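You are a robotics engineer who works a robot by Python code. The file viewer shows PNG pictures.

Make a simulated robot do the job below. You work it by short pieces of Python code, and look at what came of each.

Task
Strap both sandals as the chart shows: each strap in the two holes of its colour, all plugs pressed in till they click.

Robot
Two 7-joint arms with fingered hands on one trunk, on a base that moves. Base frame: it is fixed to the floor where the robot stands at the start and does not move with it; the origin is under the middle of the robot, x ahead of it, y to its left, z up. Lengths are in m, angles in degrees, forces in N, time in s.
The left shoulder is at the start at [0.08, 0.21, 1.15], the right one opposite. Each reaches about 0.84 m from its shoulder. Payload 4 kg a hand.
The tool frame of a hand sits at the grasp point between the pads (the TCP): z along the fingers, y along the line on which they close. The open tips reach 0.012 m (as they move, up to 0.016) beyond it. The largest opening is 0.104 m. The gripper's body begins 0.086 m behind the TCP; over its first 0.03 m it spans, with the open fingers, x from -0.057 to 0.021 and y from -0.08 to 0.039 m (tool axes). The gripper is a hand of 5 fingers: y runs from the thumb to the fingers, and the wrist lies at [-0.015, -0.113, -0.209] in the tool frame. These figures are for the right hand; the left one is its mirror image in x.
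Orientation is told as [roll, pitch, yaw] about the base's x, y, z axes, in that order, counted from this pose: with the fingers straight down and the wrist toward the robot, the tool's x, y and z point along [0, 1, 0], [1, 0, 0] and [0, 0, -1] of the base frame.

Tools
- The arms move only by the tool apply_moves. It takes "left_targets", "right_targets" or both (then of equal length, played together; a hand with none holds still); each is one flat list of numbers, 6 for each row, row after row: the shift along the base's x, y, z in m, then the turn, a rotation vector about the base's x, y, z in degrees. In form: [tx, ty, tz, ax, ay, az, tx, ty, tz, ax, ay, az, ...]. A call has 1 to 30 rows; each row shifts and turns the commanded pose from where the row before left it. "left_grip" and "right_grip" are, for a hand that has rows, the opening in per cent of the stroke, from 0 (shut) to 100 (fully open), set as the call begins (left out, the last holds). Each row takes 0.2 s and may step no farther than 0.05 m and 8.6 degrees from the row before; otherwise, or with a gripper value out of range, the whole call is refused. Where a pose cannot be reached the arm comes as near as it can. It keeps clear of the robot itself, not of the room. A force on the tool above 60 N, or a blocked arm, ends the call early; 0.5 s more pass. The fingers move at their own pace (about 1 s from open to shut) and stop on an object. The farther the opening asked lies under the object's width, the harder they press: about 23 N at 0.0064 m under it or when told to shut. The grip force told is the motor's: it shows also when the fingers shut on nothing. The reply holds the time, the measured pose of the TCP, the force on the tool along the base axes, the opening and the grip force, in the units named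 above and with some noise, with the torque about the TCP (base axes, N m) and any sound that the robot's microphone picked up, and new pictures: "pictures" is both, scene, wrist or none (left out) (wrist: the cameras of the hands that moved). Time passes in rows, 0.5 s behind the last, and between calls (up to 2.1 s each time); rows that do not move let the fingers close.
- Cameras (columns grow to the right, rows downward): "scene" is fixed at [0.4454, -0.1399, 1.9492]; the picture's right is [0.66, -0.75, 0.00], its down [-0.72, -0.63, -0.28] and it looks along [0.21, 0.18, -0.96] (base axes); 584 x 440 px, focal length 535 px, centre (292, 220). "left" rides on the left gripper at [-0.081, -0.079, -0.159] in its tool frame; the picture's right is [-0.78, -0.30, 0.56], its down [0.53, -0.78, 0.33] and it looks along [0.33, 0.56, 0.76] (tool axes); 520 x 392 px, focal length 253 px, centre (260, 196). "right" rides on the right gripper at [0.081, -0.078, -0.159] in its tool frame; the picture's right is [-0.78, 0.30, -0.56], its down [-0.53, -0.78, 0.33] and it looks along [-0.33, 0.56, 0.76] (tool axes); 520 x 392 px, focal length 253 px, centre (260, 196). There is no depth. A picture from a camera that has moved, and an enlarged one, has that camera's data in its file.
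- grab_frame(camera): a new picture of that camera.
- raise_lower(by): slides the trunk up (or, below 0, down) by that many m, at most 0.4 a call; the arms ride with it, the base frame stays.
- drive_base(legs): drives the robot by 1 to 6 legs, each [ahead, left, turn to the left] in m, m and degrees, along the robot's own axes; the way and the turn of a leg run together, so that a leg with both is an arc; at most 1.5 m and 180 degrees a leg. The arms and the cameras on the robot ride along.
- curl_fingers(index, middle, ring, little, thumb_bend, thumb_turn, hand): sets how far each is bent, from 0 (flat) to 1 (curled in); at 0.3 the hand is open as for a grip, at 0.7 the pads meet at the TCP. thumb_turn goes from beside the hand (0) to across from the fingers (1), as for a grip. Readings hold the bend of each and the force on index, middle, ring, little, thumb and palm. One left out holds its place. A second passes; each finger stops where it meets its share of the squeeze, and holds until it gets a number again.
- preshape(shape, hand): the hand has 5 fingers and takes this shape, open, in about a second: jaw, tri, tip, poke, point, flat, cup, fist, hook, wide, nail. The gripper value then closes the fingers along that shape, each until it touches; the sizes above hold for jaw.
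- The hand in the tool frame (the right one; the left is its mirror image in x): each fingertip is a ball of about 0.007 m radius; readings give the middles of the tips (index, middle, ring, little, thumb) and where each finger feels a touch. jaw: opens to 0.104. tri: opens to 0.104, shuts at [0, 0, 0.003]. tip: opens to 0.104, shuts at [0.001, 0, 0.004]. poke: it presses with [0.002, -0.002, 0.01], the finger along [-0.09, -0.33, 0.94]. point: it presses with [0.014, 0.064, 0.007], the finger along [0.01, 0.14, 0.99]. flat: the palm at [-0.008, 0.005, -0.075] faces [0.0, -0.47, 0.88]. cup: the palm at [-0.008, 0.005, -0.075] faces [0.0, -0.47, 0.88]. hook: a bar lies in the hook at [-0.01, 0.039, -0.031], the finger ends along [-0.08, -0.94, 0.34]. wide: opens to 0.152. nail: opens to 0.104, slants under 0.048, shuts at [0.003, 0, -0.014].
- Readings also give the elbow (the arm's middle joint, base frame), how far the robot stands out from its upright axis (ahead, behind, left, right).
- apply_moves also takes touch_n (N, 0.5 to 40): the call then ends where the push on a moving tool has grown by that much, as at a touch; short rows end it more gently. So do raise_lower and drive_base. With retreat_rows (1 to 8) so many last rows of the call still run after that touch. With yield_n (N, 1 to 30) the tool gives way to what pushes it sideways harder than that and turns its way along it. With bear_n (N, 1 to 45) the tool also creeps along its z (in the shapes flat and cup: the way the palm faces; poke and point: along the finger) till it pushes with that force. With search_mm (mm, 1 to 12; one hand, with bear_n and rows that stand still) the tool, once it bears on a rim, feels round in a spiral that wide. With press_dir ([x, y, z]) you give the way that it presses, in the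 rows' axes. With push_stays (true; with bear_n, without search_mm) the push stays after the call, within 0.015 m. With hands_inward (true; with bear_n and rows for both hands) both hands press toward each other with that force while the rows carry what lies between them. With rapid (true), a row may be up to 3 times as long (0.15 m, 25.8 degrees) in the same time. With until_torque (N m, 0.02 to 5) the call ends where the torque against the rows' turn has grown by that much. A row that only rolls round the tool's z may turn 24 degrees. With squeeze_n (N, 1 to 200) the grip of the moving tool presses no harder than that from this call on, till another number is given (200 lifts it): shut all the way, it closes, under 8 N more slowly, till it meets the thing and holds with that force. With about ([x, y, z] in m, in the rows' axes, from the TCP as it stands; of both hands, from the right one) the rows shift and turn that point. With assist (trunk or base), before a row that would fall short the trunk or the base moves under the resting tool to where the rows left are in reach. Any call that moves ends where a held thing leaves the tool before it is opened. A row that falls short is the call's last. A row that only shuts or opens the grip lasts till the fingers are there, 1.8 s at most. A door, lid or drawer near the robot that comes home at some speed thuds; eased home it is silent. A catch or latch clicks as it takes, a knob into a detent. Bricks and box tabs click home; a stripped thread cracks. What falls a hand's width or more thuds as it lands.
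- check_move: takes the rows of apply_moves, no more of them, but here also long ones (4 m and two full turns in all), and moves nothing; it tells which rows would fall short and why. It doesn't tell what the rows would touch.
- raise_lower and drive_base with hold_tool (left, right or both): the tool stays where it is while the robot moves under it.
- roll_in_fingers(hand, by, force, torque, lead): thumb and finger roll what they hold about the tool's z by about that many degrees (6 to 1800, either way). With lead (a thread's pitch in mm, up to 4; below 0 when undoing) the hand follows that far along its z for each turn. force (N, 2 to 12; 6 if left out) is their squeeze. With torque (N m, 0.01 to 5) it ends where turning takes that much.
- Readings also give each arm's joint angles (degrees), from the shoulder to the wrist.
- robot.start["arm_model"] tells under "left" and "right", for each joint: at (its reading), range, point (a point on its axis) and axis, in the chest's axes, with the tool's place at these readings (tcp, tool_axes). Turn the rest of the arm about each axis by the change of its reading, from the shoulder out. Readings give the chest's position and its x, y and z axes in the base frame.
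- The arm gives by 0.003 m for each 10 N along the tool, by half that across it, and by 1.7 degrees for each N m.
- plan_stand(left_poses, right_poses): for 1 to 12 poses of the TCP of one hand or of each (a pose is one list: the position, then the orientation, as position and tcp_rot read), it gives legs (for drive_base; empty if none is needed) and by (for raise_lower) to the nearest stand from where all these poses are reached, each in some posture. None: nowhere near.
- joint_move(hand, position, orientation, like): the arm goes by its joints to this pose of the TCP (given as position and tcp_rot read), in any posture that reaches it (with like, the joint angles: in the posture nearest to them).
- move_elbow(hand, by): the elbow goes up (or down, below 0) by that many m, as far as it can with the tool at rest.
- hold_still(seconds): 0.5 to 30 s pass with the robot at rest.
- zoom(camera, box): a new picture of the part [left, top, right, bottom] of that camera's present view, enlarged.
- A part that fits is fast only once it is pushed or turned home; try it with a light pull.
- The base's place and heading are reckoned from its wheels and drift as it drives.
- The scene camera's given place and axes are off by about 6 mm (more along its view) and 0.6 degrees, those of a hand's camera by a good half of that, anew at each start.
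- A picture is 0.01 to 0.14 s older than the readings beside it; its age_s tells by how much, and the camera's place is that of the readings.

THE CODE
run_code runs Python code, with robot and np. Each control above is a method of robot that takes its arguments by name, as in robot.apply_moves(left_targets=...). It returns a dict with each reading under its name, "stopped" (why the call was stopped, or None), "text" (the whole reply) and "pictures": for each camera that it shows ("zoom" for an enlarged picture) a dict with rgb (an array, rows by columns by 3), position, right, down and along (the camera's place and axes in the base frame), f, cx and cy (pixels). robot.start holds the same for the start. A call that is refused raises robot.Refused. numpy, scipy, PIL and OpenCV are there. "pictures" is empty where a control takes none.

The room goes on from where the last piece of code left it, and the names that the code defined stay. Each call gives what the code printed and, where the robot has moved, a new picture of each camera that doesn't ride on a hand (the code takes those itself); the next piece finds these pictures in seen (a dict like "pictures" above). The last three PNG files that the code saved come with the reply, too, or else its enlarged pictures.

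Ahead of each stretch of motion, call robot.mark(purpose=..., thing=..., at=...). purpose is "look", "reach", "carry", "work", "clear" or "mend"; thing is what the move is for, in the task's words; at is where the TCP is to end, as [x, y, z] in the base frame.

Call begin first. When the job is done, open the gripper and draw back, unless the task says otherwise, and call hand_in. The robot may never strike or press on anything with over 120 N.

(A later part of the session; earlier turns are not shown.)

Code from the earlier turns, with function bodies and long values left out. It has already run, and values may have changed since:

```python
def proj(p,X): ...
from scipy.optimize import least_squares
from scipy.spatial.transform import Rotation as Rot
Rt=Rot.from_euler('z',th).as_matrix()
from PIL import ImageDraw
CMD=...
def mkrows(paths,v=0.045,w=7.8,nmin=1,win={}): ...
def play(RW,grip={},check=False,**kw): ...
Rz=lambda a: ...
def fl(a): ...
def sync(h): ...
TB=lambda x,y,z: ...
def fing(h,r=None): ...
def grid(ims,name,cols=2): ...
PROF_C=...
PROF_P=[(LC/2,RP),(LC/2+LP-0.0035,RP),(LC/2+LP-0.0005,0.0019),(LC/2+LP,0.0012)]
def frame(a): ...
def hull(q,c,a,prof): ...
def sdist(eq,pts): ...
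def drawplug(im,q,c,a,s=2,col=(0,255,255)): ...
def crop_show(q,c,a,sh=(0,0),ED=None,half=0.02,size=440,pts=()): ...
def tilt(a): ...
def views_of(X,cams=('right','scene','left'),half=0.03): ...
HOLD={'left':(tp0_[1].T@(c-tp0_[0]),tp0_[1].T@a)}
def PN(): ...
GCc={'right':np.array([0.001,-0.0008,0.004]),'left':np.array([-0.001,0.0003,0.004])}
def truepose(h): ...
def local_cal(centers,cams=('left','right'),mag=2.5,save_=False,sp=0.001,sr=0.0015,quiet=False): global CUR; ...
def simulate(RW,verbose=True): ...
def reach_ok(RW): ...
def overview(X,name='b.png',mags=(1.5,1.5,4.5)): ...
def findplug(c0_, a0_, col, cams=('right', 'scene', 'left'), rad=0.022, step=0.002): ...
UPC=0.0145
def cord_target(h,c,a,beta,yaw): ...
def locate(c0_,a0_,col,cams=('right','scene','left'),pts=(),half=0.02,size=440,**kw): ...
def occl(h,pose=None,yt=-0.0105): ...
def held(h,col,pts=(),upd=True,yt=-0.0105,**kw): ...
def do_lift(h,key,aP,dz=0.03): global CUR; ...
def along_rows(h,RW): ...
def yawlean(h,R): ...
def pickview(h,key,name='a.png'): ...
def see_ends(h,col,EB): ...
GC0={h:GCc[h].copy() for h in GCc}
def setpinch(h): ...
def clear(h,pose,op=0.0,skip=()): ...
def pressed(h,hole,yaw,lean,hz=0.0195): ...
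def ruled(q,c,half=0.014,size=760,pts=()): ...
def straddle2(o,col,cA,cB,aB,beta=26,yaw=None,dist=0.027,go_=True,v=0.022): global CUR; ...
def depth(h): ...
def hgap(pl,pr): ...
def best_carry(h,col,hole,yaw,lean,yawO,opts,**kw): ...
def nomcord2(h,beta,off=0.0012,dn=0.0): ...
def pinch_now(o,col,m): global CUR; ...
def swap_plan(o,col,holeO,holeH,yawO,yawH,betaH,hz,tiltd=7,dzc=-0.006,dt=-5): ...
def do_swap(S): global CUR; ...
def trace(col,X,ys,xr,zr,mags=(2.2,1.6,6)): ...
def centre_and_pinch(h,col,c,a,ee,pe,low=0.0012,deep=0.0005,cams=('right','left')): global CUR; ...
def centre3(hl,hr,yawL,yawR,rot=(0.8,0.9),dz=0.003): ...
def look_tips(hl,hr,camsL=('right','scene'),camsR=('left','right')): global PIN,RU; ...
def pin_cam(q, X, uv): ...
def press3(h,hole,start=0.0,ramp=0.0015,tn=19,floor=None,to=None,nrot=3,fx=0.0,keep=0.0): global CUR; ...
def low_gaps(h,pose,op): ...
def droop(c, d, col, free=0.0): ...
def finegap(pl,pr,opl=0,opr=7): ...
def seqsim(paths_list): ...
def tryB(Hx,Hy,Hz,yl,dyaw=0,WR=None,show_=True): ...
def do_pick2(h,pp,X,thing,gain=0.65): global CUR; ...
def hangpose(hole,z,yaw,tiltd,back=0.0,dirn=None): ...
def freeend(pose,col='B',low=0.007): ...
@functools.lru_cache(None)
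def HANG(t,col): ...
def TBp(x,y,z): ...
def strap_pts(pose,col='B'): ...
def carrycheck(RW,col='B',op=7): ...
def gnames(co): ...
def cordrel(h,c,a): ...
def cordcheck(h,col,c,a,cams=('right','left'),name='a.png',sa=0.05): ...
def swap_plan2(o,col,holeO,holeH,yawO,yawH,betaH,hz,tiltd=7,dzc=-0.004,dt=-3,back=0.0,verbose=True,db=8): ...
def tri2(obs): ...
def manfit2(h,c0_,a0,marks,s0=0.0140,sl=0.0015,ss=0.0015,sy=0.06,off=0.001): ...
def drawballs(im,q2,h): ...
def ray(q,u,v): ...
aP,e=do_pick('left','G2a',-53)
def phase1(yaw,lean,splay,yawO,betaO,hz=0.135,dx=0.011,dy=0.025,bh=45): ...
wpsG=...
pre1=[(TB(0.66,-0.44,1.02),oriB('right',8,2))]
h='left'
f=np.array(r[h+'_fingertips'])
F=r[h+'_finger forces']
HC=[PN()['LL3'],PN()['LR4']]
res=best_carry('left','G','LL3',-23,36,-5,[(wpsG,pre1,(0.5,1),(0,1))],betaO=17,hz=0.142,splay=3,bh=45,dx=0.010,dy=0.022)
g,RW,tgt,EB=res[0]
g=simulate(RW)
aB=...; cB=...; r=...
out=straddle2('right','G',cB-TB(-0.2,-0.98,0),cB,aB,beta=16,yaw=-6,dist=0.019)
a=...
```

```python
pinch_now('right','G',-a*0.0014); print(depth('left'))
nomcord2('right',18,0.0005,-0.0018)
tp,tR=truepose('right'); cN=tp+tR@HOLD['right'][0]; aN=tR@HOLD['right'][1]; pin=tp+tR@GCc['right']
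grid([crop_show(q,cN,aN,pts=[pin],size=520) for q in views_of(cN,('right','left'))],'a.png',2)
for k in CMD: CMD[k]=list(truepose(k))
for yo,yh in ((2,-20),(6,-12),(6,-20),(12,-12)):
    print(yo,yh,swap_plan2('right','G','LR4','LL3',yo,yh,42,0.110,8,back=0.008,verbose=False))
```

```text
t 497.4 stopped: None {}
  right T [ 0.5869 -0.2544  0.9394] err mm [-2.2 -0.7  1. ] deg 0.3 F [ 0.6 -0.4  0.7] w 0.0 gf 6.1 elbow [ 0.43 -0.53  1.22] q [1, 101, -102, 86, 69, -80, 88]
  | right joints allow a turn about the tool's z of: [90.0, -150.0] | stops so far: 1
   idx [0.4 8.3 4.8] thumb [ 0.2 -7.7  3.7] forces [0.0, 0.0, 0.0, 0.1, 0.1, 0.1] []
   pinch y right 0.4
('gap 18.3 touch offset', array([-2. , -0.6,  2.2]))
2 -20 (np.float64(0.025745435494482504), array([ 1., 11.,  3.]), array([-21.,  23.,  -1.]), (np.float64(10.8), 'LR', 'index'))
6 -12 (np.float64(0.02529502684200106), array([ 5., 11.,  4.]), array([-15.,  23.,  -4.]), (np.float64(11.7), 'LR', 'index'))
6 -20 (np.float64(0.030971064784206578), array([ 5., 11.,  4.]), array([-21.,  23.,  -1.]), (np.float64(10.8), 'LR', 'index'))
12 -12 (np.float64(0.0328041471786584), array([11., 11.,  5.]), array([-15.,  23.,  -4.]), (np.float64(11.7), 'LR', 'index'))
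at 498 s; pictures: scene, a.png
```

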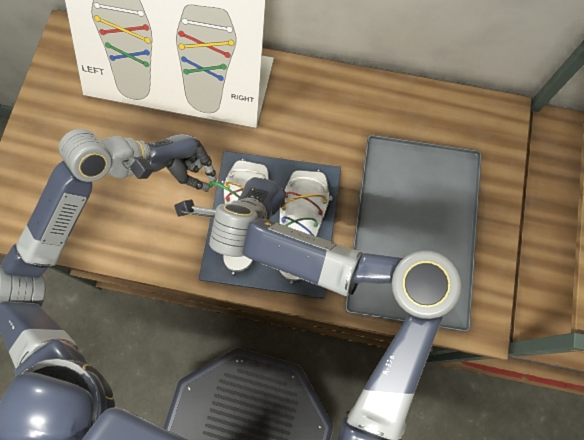

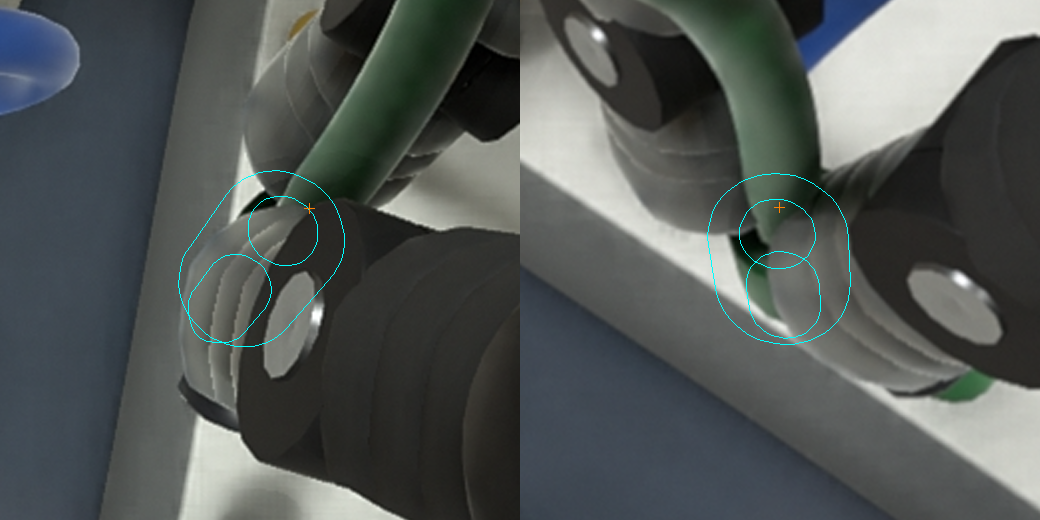

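```python
S=swap_plan2('right','G','LR4','LL3',6,-18,42,0.110,8,back=0.008,db=5)
for pl_,pr_ in zip(along_rows('left',S['RW1']),along_rows('right',S['RW1'])): print('   %.3f'%np.linalg.norm(pl_[0]+pl_[1]@GCc['left']-pr_[0]-pr_[1]@GCc['right']),end='')
print()
if S['ok']:
    robot.mark(purpose='carry',thing='green strap',at=fl(along_rows('right',S['RW1'])[-1][0])); r=play(S['RW1']); CUR={}; fing('left'); fing('right'); local_cal(HC)
    ims=[]
    for h in ('left','right'):
        tp,tR=truepose(h); cN=tp+tR@HOLD[h][0]; aN=tR@HOLD[h][1]; pin=tp+tR@GCc[h]
        ims+=[crop_show(q,cN,aN,pts=[pin]) for q in views_of(cN)]
    grid(ims,'a.png',3)
```

```text
sim left 7 rows q [61, 51, -72, 101, 64, -67, 23] err 0.0000 margin 39 elbow [0.31 0.14 0.96] gaps: table 0.092 post 0.640 shelf 0.631
  sim right 7 rows q [17, 99, -94, 97, 70, -65, 79] err 0.0000 margin 23 elbow [ 0.41 -0.61  1.21] gaps: table 0.240 post 0.137 shelf 0.173
  arm-arm gap min 0.021 at row 2, end 0.051
   free plug [ 0.612 -0.166  0.897] 19 holder [ 5. 11.  4.] taker [-19.  26.  -2.] [-19.  23.  -2.] gaps 0.021 0.029 True 7 2 [np.float64(7.6), np.float64(10.3)]
   0.112   0.105   0.100   0.101   0.106   0.114   0.118
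t 499.6 stopped: None {}
  right T [ 0.573  -0.2588  0.9661] err mm [-1.5 -1.4  0. ] deg 0.3 F [ 0.2  0.6 -0.1] w 0.0 gf 5.6 elbow [ 0.4  -0.61  1.21] q [17, 100, -94, 98, 70, -65, 80]
  left T [ 0.6125 -0.1629  0.9031] err mm [-1.9 -2.3  0. ] deg 0.2 F [-0.8 -0.5 -0.5] w 0.0016 gf 3.0 elbow [0.31 0.14 0.95] q [62, 50, -71, 103, 63, -68, 23]
  | left joints allow a turn about the tool's z of: [170.0, -160.0] | right joints allow a turn about the tool's z of: [130.0, -160.0] | stops so far: 1
   idx [-0.4  7.8  4.4] thumb [  0.3 -10.5   2. ] forces [3.5, 0.0, 0.1, 0.0, 3.5, 0.1] [('left_touch', [[-0.0017, 0.0037, 0.0056], None, None, None, [-0.002, -0.006, 0.0056]])]
   idx [1.9 5.7 5.5] thumb [-0.3 -8.3  3.8] forces [0.0, 0.1, 0.0, 0.0, 0.1, 0.0] []
   corr left 2 holes [-0.1 -0.4  0.1] rms 0.27 | right 2 holes [0.2 0.2 0.2] rms 0.22
at 500 s; pictures: scene, a.png
```

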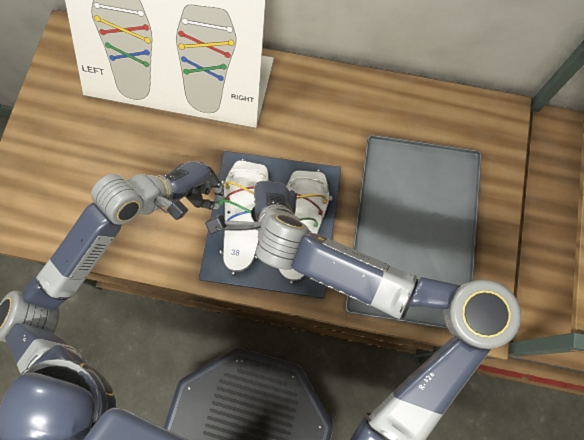

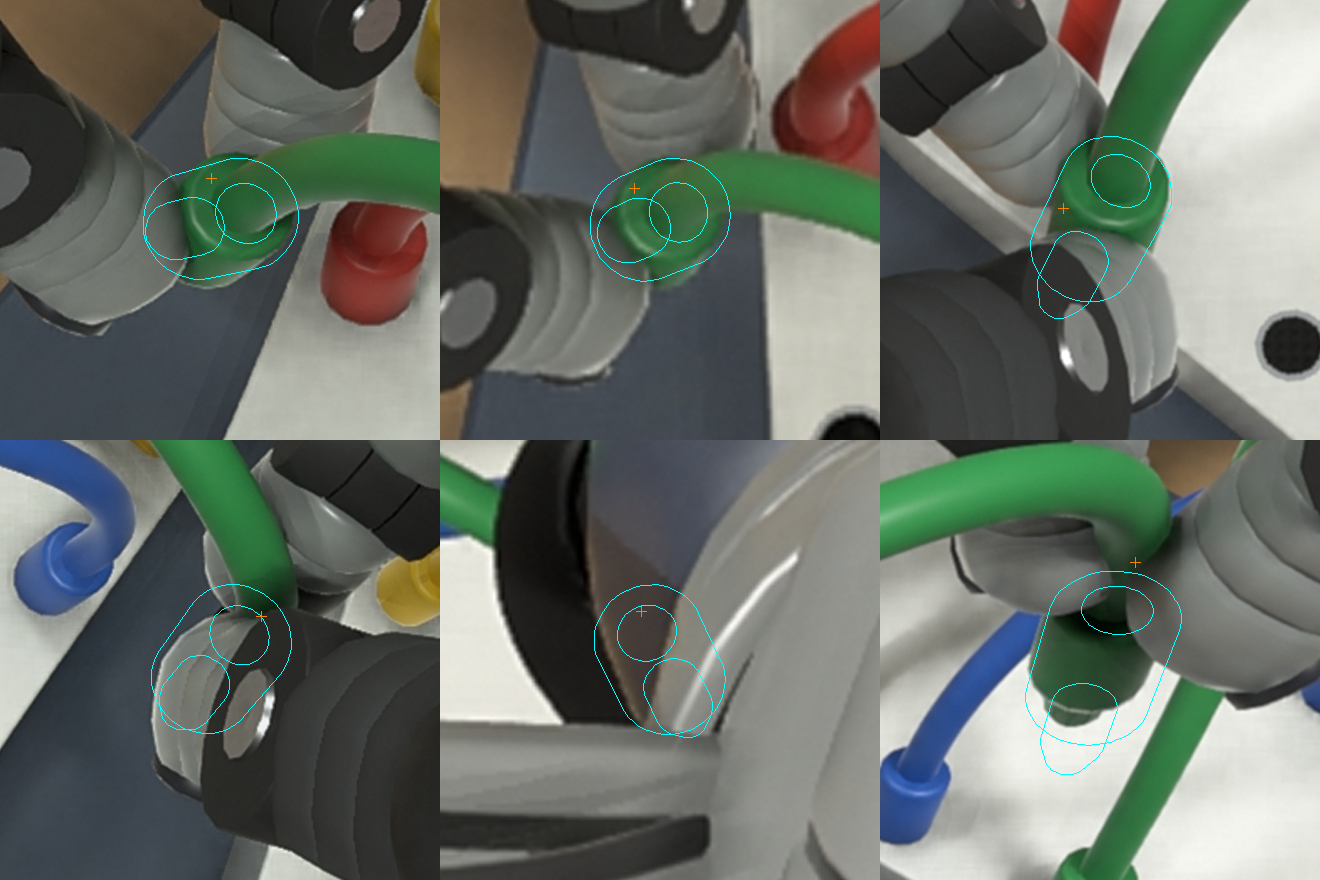

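```python
setpinch('right'); nomcord2('right',30,0.0,-0.001)
cR,aR,ims=held('right','G',yt=-0.009+GCc['right'][1],upd=False,sp=0.0015,sa=0.2,cams=('right','left'))
cL,aL,ims2=held('left','G',yt=-0.0105,upd=False,sp=0.0015,sa=0.2)
grid(ims+ims2,'a.png',3)
for yr in (-55,-48,-40,-32):
    print('R',yr,' | '.join('b%d %s g%.3f'%(b,' '.join('%.1f%s%s'%(x[0],x[1],x[2][0]) for x in clear('right',pressed('right','LR4',yr,b))[0]),hgap(pressed('left','LL3',2,46),pressed('right','LR4',yr,b))) for b in (26,32,38,44,50)))
```

```text
pinch y right -1.2
 plug [ 0.5749 -0.2603  0.9498] axisT [ 0.049 -0.238 -0.97 ] tilt from down 14.1 score -6
   in tool [-5.6  2.  15.2] [-0.426  0.088  0.901] beta 25
 plug [ 0.6107 -0.1673  0.8976] axisT [ 0.083  0.276 -0.958] tilt from down 16.7 score 24
   in tool [-3.  -1.2  7.1] [ 0.682 -0.035  0.731] beta 43
R -55 b26 12.8LBi 13.2RGm g0.008 | b32 12.0RGm 12.8LBi g0.019 | b38 10.9RGm 12.8LBi g0.032 | b44 10.5RGm 12.8LBi g0.039 | b50 9.0RGi 12.8LBi g0.039
R -48 b26 11.0RGm 12.0LBi g0.014 | b32 8.7RGm 12.0LBi g0.027 | b38 6.8RGm 11.9LBi g0.039 | b44 5.5RGm 11.9LBi g0.039 | b50 5.0RGm 11.9LBi g0.040
R -40 b26 5.5RGr 11.0LBi g0.022 | b32 5.0RGr 11.1LBi g0.038 | b38 2.8RGm 11.1LBi g0.039 | b44 0.4RGm 11.1LBi g0.039 | b50 -0.6RGm 11.1LBi g0.040
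R -32 b26 -0.3RGr 9.1LBi g0.032 | b32 -1.9RGr 9.9LBi g0.039 | b38 -3.0RGr 10.2LBi g0.039 | b44 -4.8RGm 10.4LBi g0.039 | b50 -6.0RGm 10.4LBi g0.040
at 500 s; pictures: a.png
```

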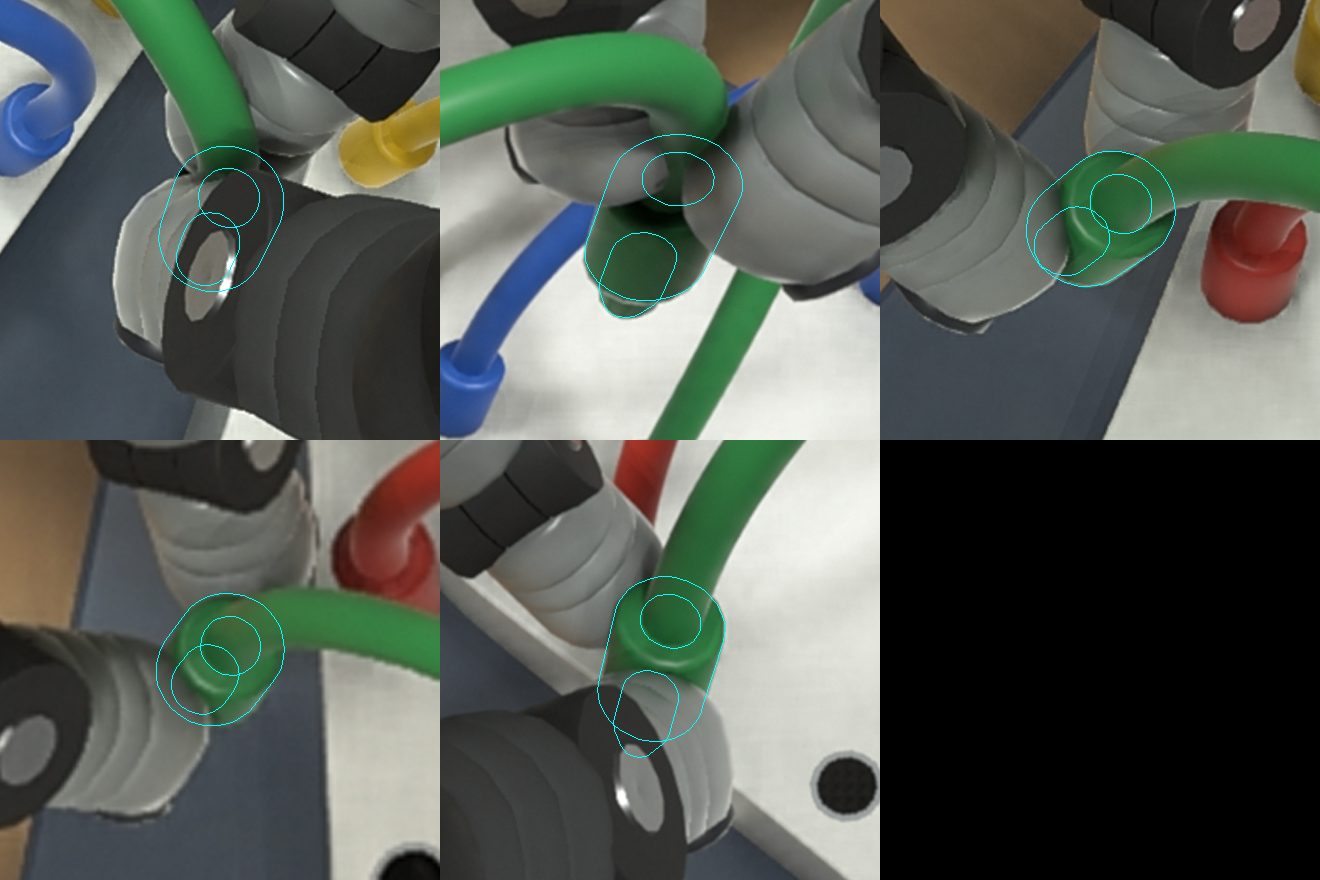

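```python
tp,tR=truepose('right'); pz=pressed('right','LR4',-44,36); rv=np.degrees(Rot.from_matrix(pz[1]@tR.T).as_rotvec())
print(robot.check_move(right_targets=fl(np.r_[pz[0]-tp,rv]))['text'])
HOLD['right']=(tR.T@(cR-tp),tR.T@aR)
for k in CMD: CMD[k]=list(truepose(k))
dR=Rot.from_rotvec(Rt@np.array([0,np.radians(4.),0])).as_matrix(); pinR=tp+tR@GCc['right']; poR=(pinR-dR@tR@GCc['right'],dR@tR)
p2=cord_target('left',cL+(0,0,-0.002)+TB(-0.001,-0.001,0),aL,41,-18)
RW=mkrows({'left':[p2],'right':[poR]},v=0.010,w=5); g=simulate(RW); print(clear('left',p2,8))
if g>0.015:
    robot.mark(purpose='reach',thing='green strap just above its plug',at=fl(p2[0])); play(RW,{'left':17}); CUR={}; GCc['left']=GC0['left'].copy(); fing('right'); local_cal(HC)
    c0=findplug(cL+(0,0,-0.003),aL,'G',rad=0.016); print((Rt.T@c0).round(4))
    c,a,ims=locate(c0,aL,'G',sa=0.12,occ=occl('left',None,-0.017),half=0.025); ee,pe=cordrel('left',c,a)
    tp,tR=truepose('right'); cN=tp+tR@HOLD['right'][0]; aN=tR@HOLD['right'][1]; pin=tp+tR@GCc['right']
    grid(ims+[crop_show(q,cN,aN,pts=[pin]) for q in views_of(cN,('right','left'))],'a.png',3); overview((c+cN)/2)
```

```text
every row is in reach
right fingertips at the last pose, as now bent (base frame): [[0.625, 0.112, 0.871], [0.61, 0.069, 0.916], [0.605, 0.052, 0.912], [0.6, 0.04, 0.909], [0.611, 0.112, 0.872]]
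  sim left 2 rows q [58, 53, -70, 103, 62, -71, 29] err 0.0000 margin 44 elbow [0.33 0.14 0.97] gaps: table 0.087 post 0.622 shelf 0.622
  sim right 2 rows q [17, 99, -93, 94, 75, -66, 75] err 0.0000 margin 24 elbow [ 0.41 -0.61  1.2 ] gaps: table 0.260 post 0.137 shelf 0.173
  arm-arm gap min 0.031 at row 1, end 0.031
([(np.float64(9.4), 'LR', 'index'), (np.float64(18.7), 'LY', 'index')], 'low 0.903 thumb at [ 0.592 -0.166  0.91 ]')
t 500.6 stopped: None {}
  left T [ 0.6081 -0.1699  0.9154] err mm [-1.  -0.2  2.7] deg 0.3 F [-0.1 -0.2 -0.5] w 0.0173 gf 0.1 elbow [0.33 0.14 0.97] q [59, 54, -71, 104, 62, -71, 29]
  right T [ 0.5741 -0.2586  0.9667] err mm [ 0.2 -0.7  0.9] deg 0.3 F [0.1 1.  0.6] w 0.0 gf 5.9 elbow [ 0.41 -0.61  1.2 ] q [16, 100, -93, 94, 75, -66, 75]
  | left joints allow a turn about the tool's z of: [170.0, -160.0] | right joints allow a turn about the tool's z of: [120.0, -150.0] | stops so far: 1
   idx [1.9 5.7 5.5] thumb [-0.3 -8.3  3.8] forces [0.1, 0.1, 0.0, 0.0, 0.1, 0.0] []
   corr left 2 holes [-0.1  0.1  0.5] rms 0.38 | right 2 holes [-0.1 -0.6  0.1] rms 0.31
[ 0.619  -0.18    0.8866]
 plug [ 0.6172 -0.1803  0.8869] axisT [ 0.322  0.231 -0.918] tilt from down 23.4 score -67
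   rel: along 8.1 toward tips 12.9 side 7.6 beta 44
at 501 s; pictures: scene, a.png, b.png
```

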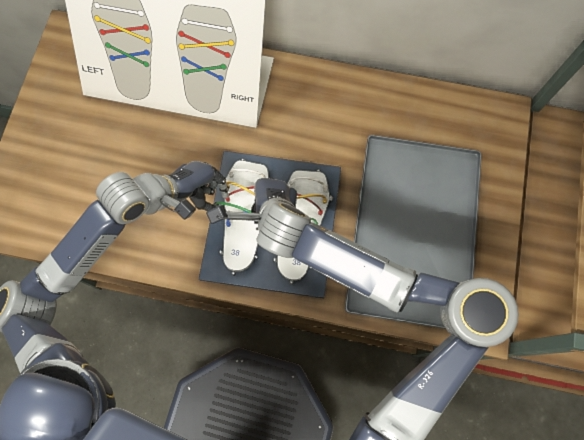

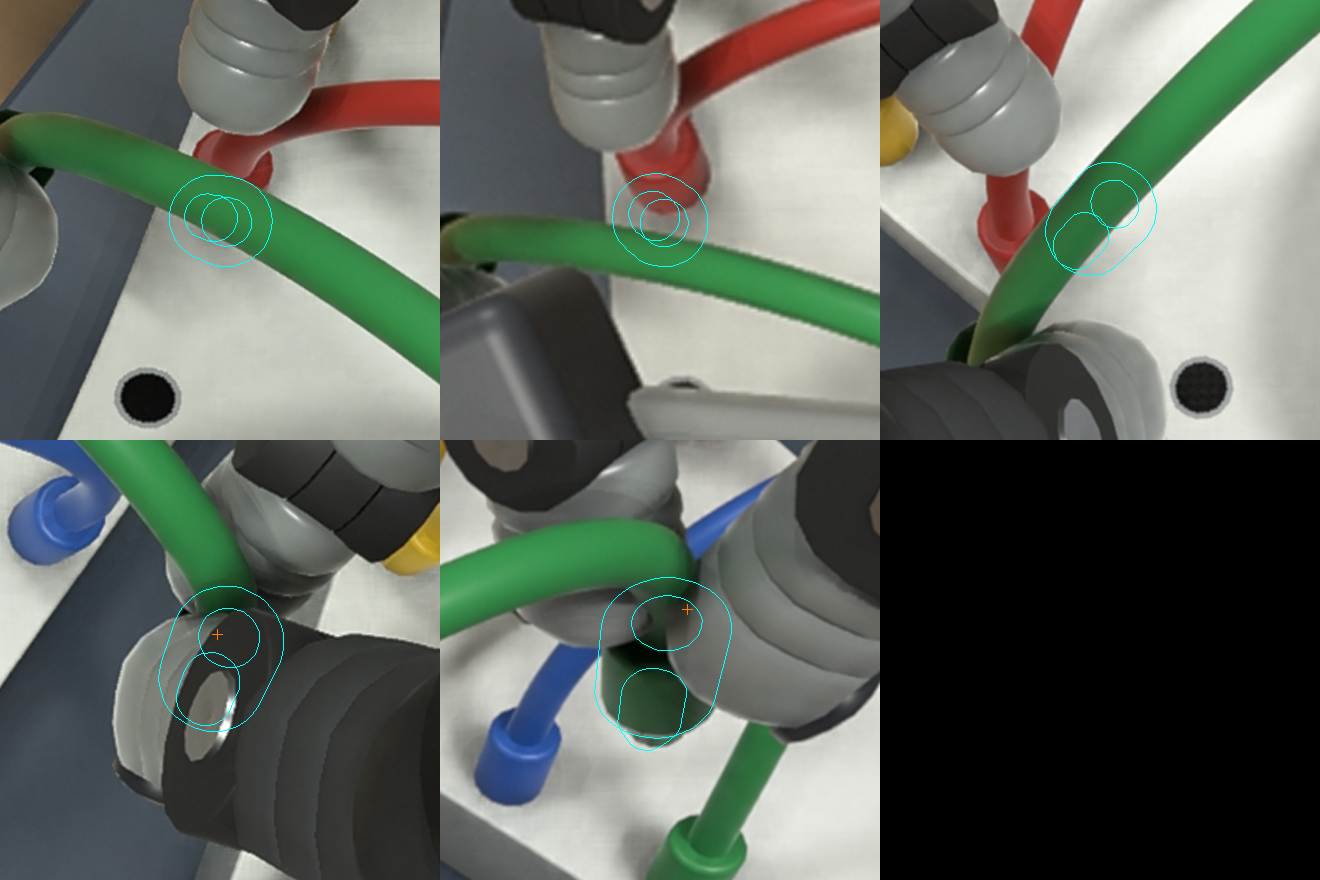

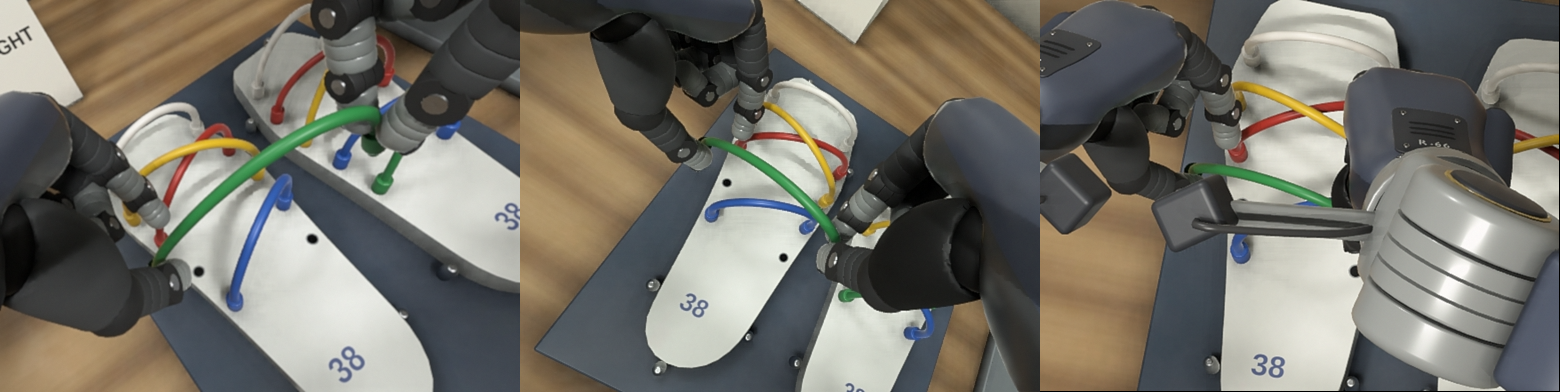

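```python
tp,tR=truepose('left'); pin=tp+tR@GCc['left']; X=TB(0.603,-0.158,0.903)
V={q['cam']:q for q in views_of(X)}; RU={'left':{k:ruled(V[k],X,half=0.022,size=520) for k in V}}
ims=[]
for k in V:
    im,q2=RU['left'][k]; im=im.copy(); d=ImageDraw.Draw(im); x,y=proj(q2,pin); d.line([(x-6,y),(x+6,y)],fill=(255,128,0)); d.line([(x,y-6),(x,y+6)],fill=(255,128,0)); ims.append(im)
grid(ims,'a.png',3); print((Rt.T@pin).round(4))
```

```text
[ 0.6085 -0.1718  0.9106]
at 501 s; pictures: a.png
```

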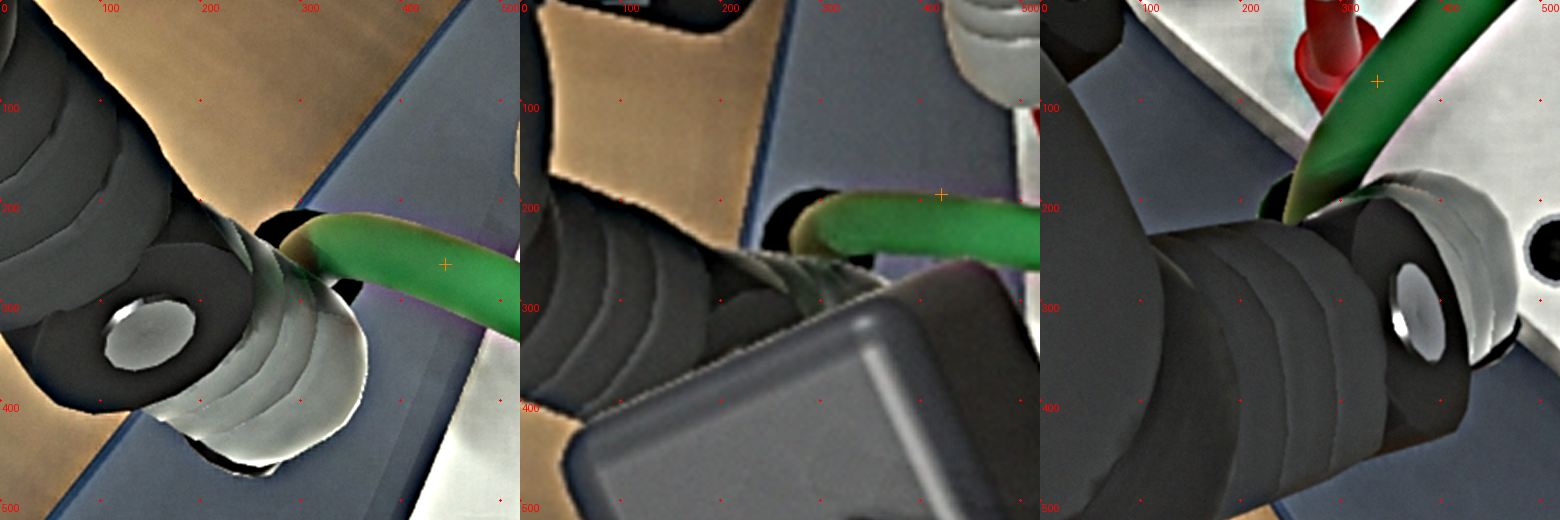

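```python
qr,qs,ql=[RU['left'][k][1] for k in ('right','scene','left')]
top,res=tri2([(qr,(310,262)),(qs,(298,243)),(ql,(275,215))]); print((Rt.T@top).round(4),res)
marks=[(qr,dict(collar=[(255,235),(272,217),(300,209),(325,212),(363,283),(350,305)])),(qs,dict(collar=[(243,245),(248,220),(268,197),(295,188),(320,190)])),(ql,dict(collar=[(218,210),(226,190),(245,175)]))]
a0=Rt@np.array([0.05,0.3,-0.95]); a0/=np.linalg.norm(a0)
def fit_free(c0_,a0,marks,sa=0.08):
    u,v=frame(a0)
    def mk(x): a=a0+x[3]*u+x[4]*v; return c0_+x[:3],a/np.linalg.norm(a)
    def f(x):
        c,a=mk(x); r=[]
        for q,m in marks:
            k=((c-q['position'])@q['along'])/q['f']/0.0002
            if 'collar' in m: r+=list(sdist(hull(q,c,a,PROF_C)[1],np.array(m['collar'],float))*k)
            if 'pin' in m: r+=list(sdist(hull(q,c,a,PROF_P)[1],np.array(m['pin'],float))*k)
        return np.r_[r,x[3:]/sa]
    s=least_squares(f,np.zeros(5),x_scale=[1e-3]*3+[0.05]*2); c,a=mk(s.x); print((Rt.T@c).round(4),tilt(a),s.fun.round(1)); return c,a
c,a=fit_free(top+0.007*a0,a0,marks); ee,pe=cordrel('left',c,a)
ims=[]
for k in ('right','scene','left'):
    im,q2=RU['left'][k]; im=im.copy(); drawplug(im,q2,c,a,1); drawballs(im,q2,'left'); d=ImageDraw.Draw(im)
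    for X_ in (pin,c-UPC*a): x,y=proj(q2,X_); d.line([(x-6,y),(x+6,y)],fill=(255,128,0)); d.line([(x,y-6),(x,y+6)],fill=(255,128,0))
    ims.append(im)
grid(ims,'a.png',3)
```

```text
[ 0.6049 -0.1612  0.9038] [array([-2.5, -1.6]), array([ 2.7, -1.5]), array([1.5, 1.4])]
[ 0.6059 -0.1597  0.8953] axisT [ 0.068  0.2   -0.977] tilt from down 12.2 [-0.9 -0.4 -0.4 -0.1 -1.4 -1.4 -1.1 -0.3 -0.4 -0.6 -0.3  0.5  1.2  0.6
  1.1  0.7]
   rel: along 2.7 toward tips -7.3 side -6.2 beta 37
at 501 s; pictures: a.png
```

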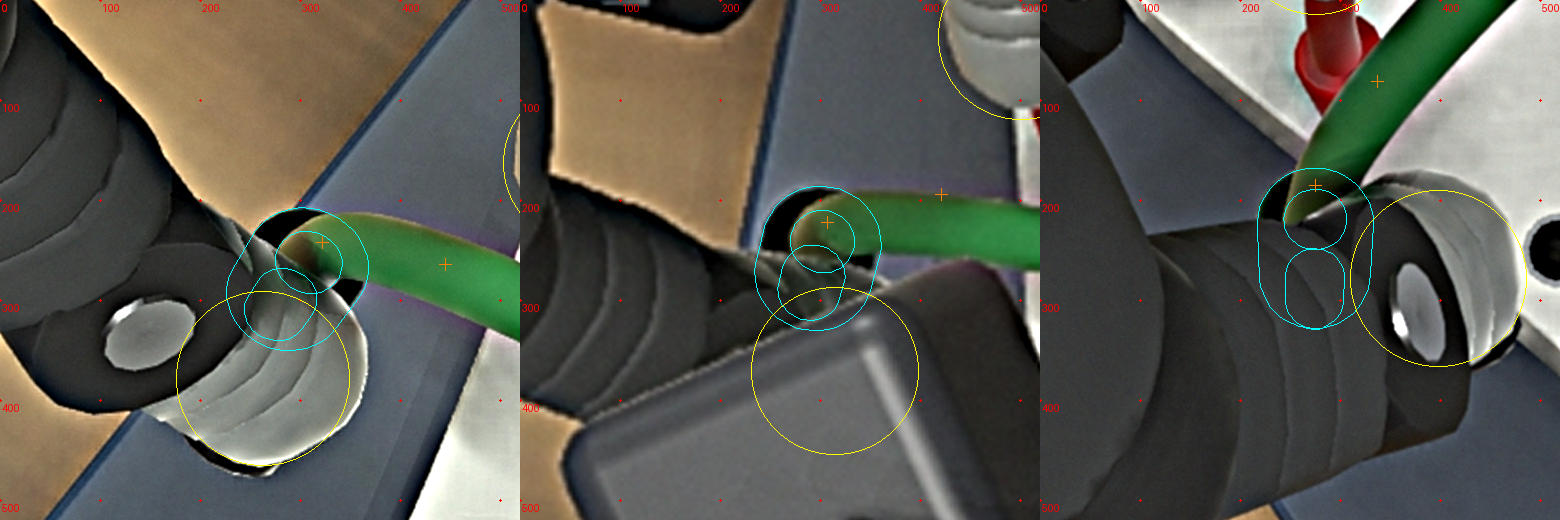

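```python
gp=cord_target('left',c,a,41,-18); tp,tR=truepose('left')
b_=np.radians(41); pe_=gp[1]@np.array([-np.cos(b_),0,np.sin(b_)])
tgt=gp[0]+a*0.0006+pe_*0.0005+gp[1][:,1]*0.0010
rv=np.degrees(Rot.from_matrix(gp[1]@tR.T).as_rotvec()); print((Rt.T@(tgt-tp)*1000).round(1),rv.round(1),np.round(yawlean('left',gp[1])),hgap((tgt,gp[1]),truepose('right')))
robot.mark(purpose='reach',thing='green strap just above its plug',at=fl(tgt))
play({'left':np.array([np.r_[(tgt-tp)/2,rv/2]]*2)}); CUR={}; local_cal(HC)
c,a,ee,pe=cordcheck('left','G',c,a,cams=('right','scene','left'),sa=0.06)
```

```text
[-2.7  8.8 -2. ] [-4.2 -1.7 -0.2] [-18.  29.  -0.] 0.050137493953431866
t 501.7 stopped: None {}
  left T [ 0.606  -0.1628  0.9125] err mm [-0.4 -1.8  1.8] deg 0.3 F [ 0.4 -0.1  0. ] w 0.0187 gf 0.0 elbow [0.31 0.14 0.96] q [62, 51, -70, 103, 66, -70, 24]
  | left joints allow a turn about the tool's z of: [170.0, -160.0] | stops so far: 1
   corr left 2 holes [-0.9 -0.2 -0. ] rms 0.44 | right 2 holes [-0.2 -0.6  0.1] rms 0.32
 plug [ 0.6008 -0.1596  0.8943] axisT [ 0.069  0.224 -0.972] tilt from down 13.5 score -6
   rel: along -0.0 toward tips 0.5 side -5.6 beta 42
at 502 s; pictures: scene, a.png
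```

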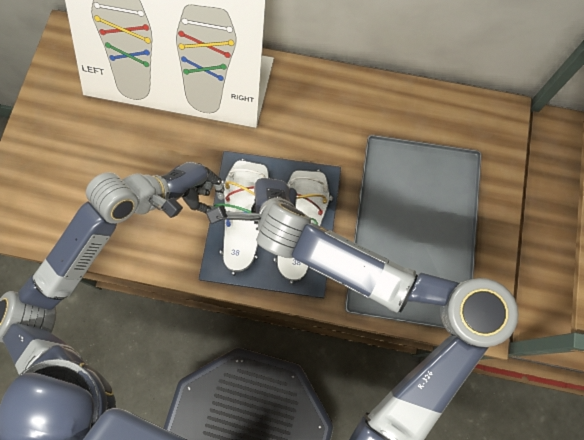

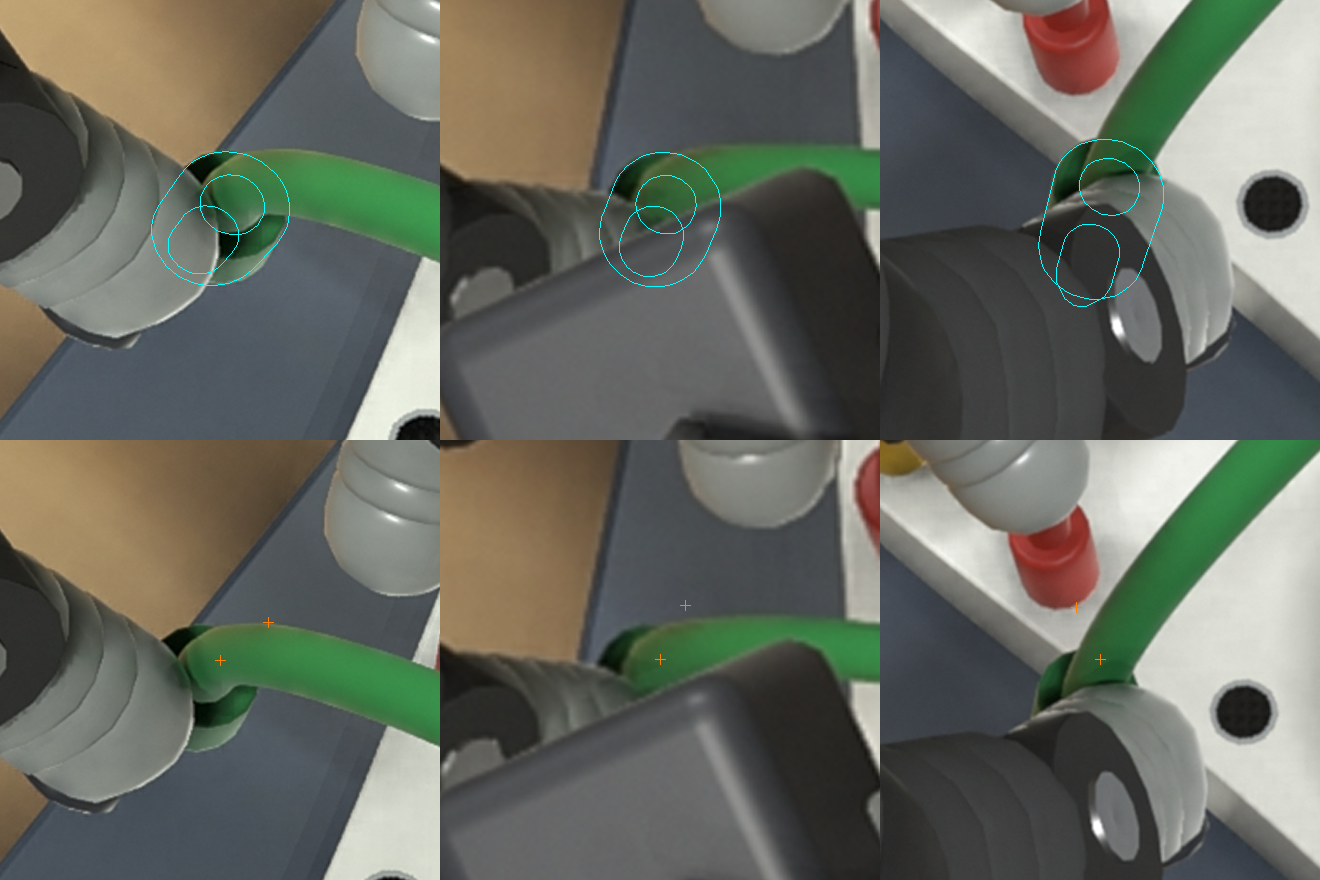

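```python
tp,tR=truepose('left'); m=a*0.0008+pe*0.0019
play({'left':np.array([np.r_[m,0,0,0]])}); CUR={}; local_cal(HC)
c,a,ee,pe=cordcheck('left','G',c,a,cams=('right','scene','left'),sa=0.05)
if -0.0022<ee[1]<-0.0004 and -0.003<ee[0]<0.0006:
    play({'left':np.zeros((3,6))},{'left':0},squeeze_n=6); CUR={}; fing('left'); local_cal(HC,quiet=True); setpinch('left')
    nomcord2('left',42,0.0005,ee[0]); tp,tR=truepose('left'); cN=tp+tR@HOLD['left'][0]; aN=tR@HOLD['left'][1]; pin=tp+tR@GCc['left']
    grid([crop_show(q,cN,aN,pts=[pin]) for q in views_of(cN)],'b.png',3)
```

```text
t 502.2 stopped: None {}
  left T [ 0.6047 -0.1634  0.9111] err mm [-1.1 -0.8  1.6] deg 0.3 F [ 0.3 -0.4 -0.3] w 0.0187 gf 0.0 elbow [0.31 0.14 0.95] q [62, 50, -70, 103, 66, -70, 24]
  | left joints allow a turn about the tool's z of: [170.0, -160.0] | stops so far: 1
   corr left 2 holes [ 0.2  0.1 -0.2] rms 0.34 | right 2 holes [-0.1 -0.6  0.1] rms 0.31
 plug [ 0.6001 -0.161   0.8931] axisT [ 0.049  0.218 -0.975] tilt from down 12.9 score -4
   rel: along -0.1 toward tips 0.4 side -5.4 beta 42
at 502 s; pictures: scene, a.png
```

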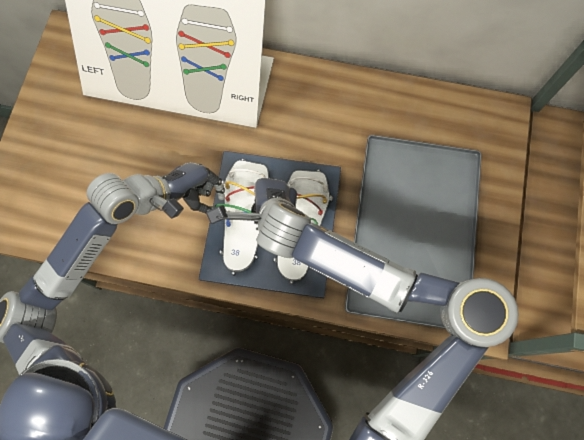

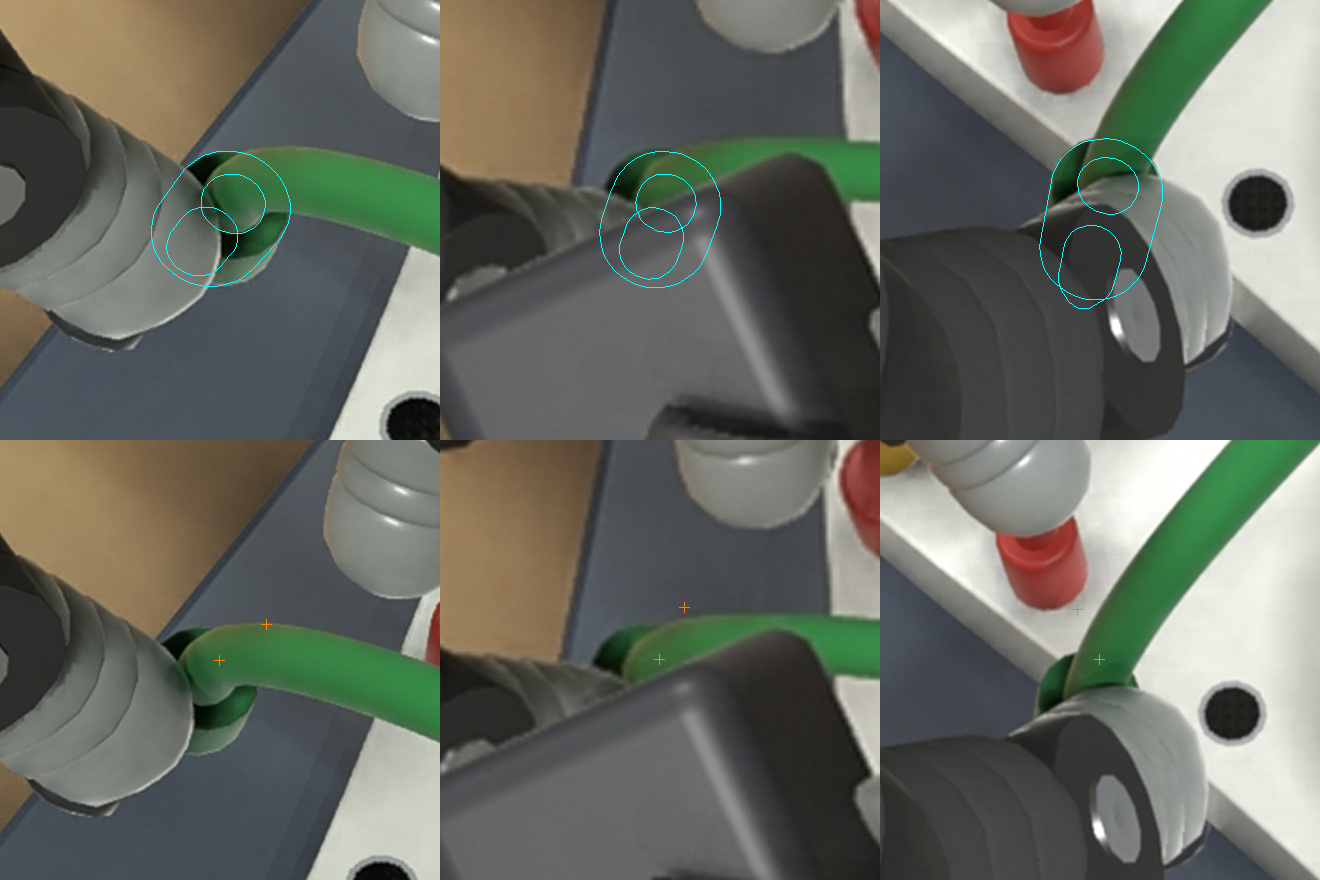

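```python
tp,tR=truepose('right'); dR=Rz(-11); pinR=tp+tR@GCc['right']; R1_=dR@tR; d=(pinR-R1_@GCc['right'])-tp
rv=np.degrees(Rot.from_matrix(dR).as_rotvec()); print(rv,hgap(truepose('left'),(tp+d,R1_)))
robot.mark(purpose='carry',thing='green strap',at=fl(tp+d))
play({'right':np.array([np.r_[d/3,rv/3]]*3)}); CUR={}; fing('right'); local_cal(HC)
c,a,ee,pe=cordcheck('left','G',c+TB(0.002,0.001,0),a,cams=('right','scene','left'),sa=0.06)
```

```text
[  0.   0. -11.] 0.03961996916409148
t 503.3 stopped: None {}
  right T [ 0.5739 -0.2586  0.9662] err mm [ 0.3 -0.3  0.4] deg 0.1 F [-0.3  0.6  0.2] w 0.0 gf 5.6 elbow [ 0.41 -0.6   1.21] q [14, 102, -94, 95, 73, -71, 90]
  | right joints allow a turn about the tool's z of: [110.0, -160.0] | stops so far: 1
   idx [1.9 5.7 5.5] thumb [-0.3 -8.3  3.8] forces [0.1, 0.1, 0.0, 0.0, 0.1, 0.0] []
   corr left 2 holes [ 0.2  0.2 -0.2] rms 0.35 | right 2 holes [-0.1 -0.2  0.2] rms 0.29
 plug [ 0.5993 -0.1605  0.8906] axisT [ 0.042  0.192 -0.98 ] tilt from down 11.3 score 3
   rel: along 2.3 toward tips 0.3 side -6.4 beta 40
at 503 s; pictures: scene, a.png
```

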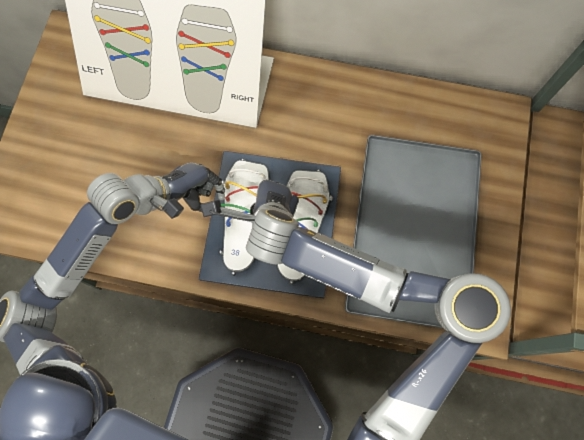

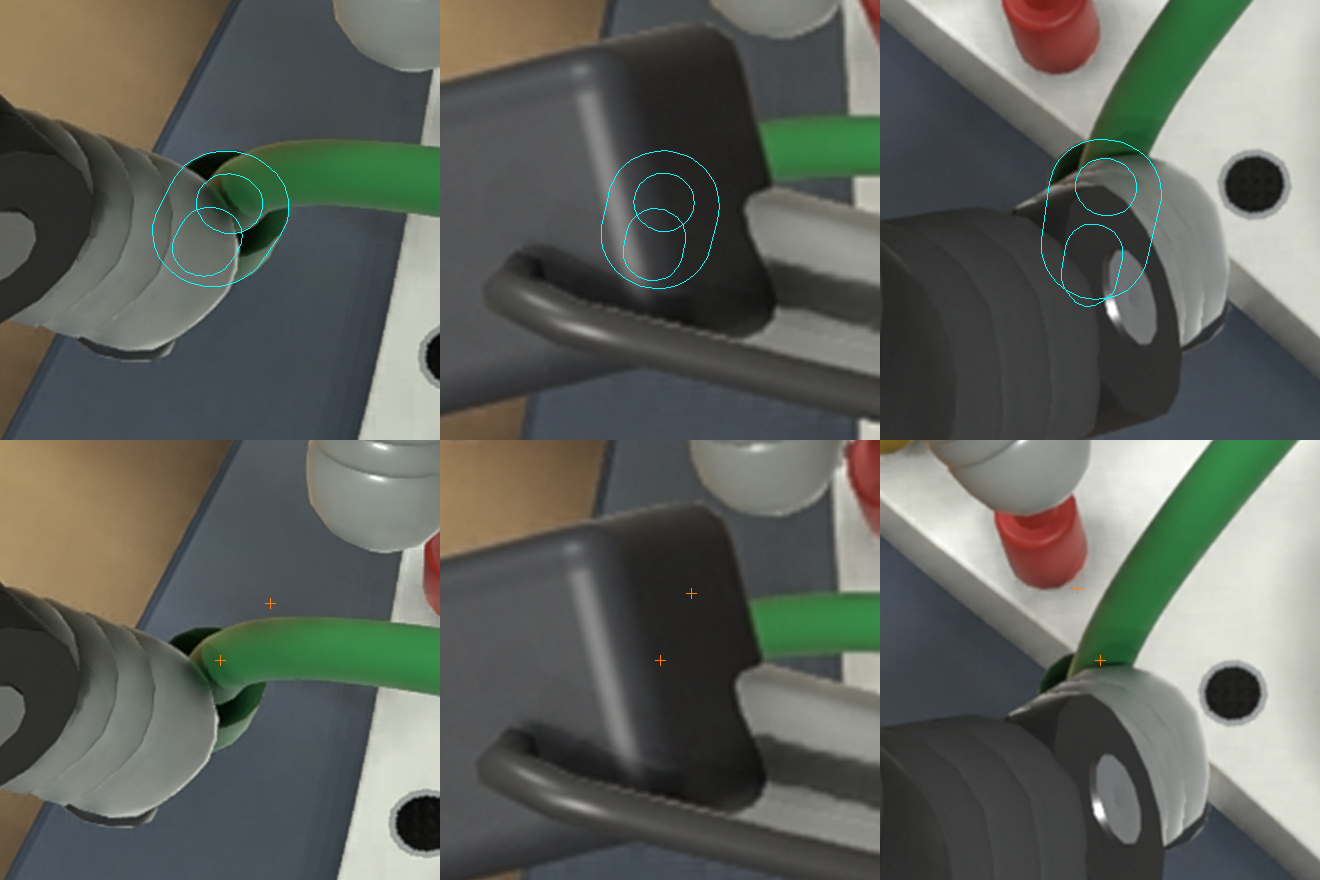

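```python
robot.mark(purpose='reach',thing='green strap just above its plug',at=fl(truepose('left')[0]+a*0.003))
pinch_now('left','G',a*0.003+pe*0.0007)
nomcord2('left',41,0.001,0.0)
ims=[]
for h in ('left','right'):
    tp,tR=truepose(h); cN=tp+tR@HOLD[h][0]; aN=tR@HOLD[h][1]; pin=tp+tR@GCc[h]
    V={q['cam']:q for q in views_of(cN,('right','left'))}; RU[h]={k:ruled(V[k],cN,half=0.017,size=600) for k in V}
    for k in V:
        im,q2=RU[h][k]; im=im.copy(); drawplug(im,q2,cN,aN,1); d=ImageDraw.Draw(im); x,y=proj(q2,pin); d.line([(x-6,y),(x+6,y)],fill=(255,128,0)); d.line([(x,y-6),(x,y+6)],fill=(255,128,0)); ims.append(im)
grid(ims,'a.png',2); fing('right')
```

```text
t 504.5 stopped: None {}
  left T [ 0.6039 -0.1632  0.9091] err mm [-1.9 -0.6  2.7] deg 0.3 F [ 0.1 -0.9 -0.8] w 0.0001 gf 3.1 elbow [0.31 0.14 0.96] q [62, 50, -70, 103, 66, -70, 24]
  | left joints allow a turn about the tool's z of: [170.0, -160.0] | stops so far: 1
   idx [-1.4  7.1  5.3] thumb [ 0.  -7.2  5.2] forces [0.0, 0.1, 0.0, 0.0, 0.1, 0.1] []
   pinch y left 1.2
   idx [1.9 5.7 5.5] thumb [-0.3 -8.3  3.8] forces [0.1, 0.0, 0.1, 0.0, 0.0, 0.0] []
at 505 s; pictures: scene, a.png
```

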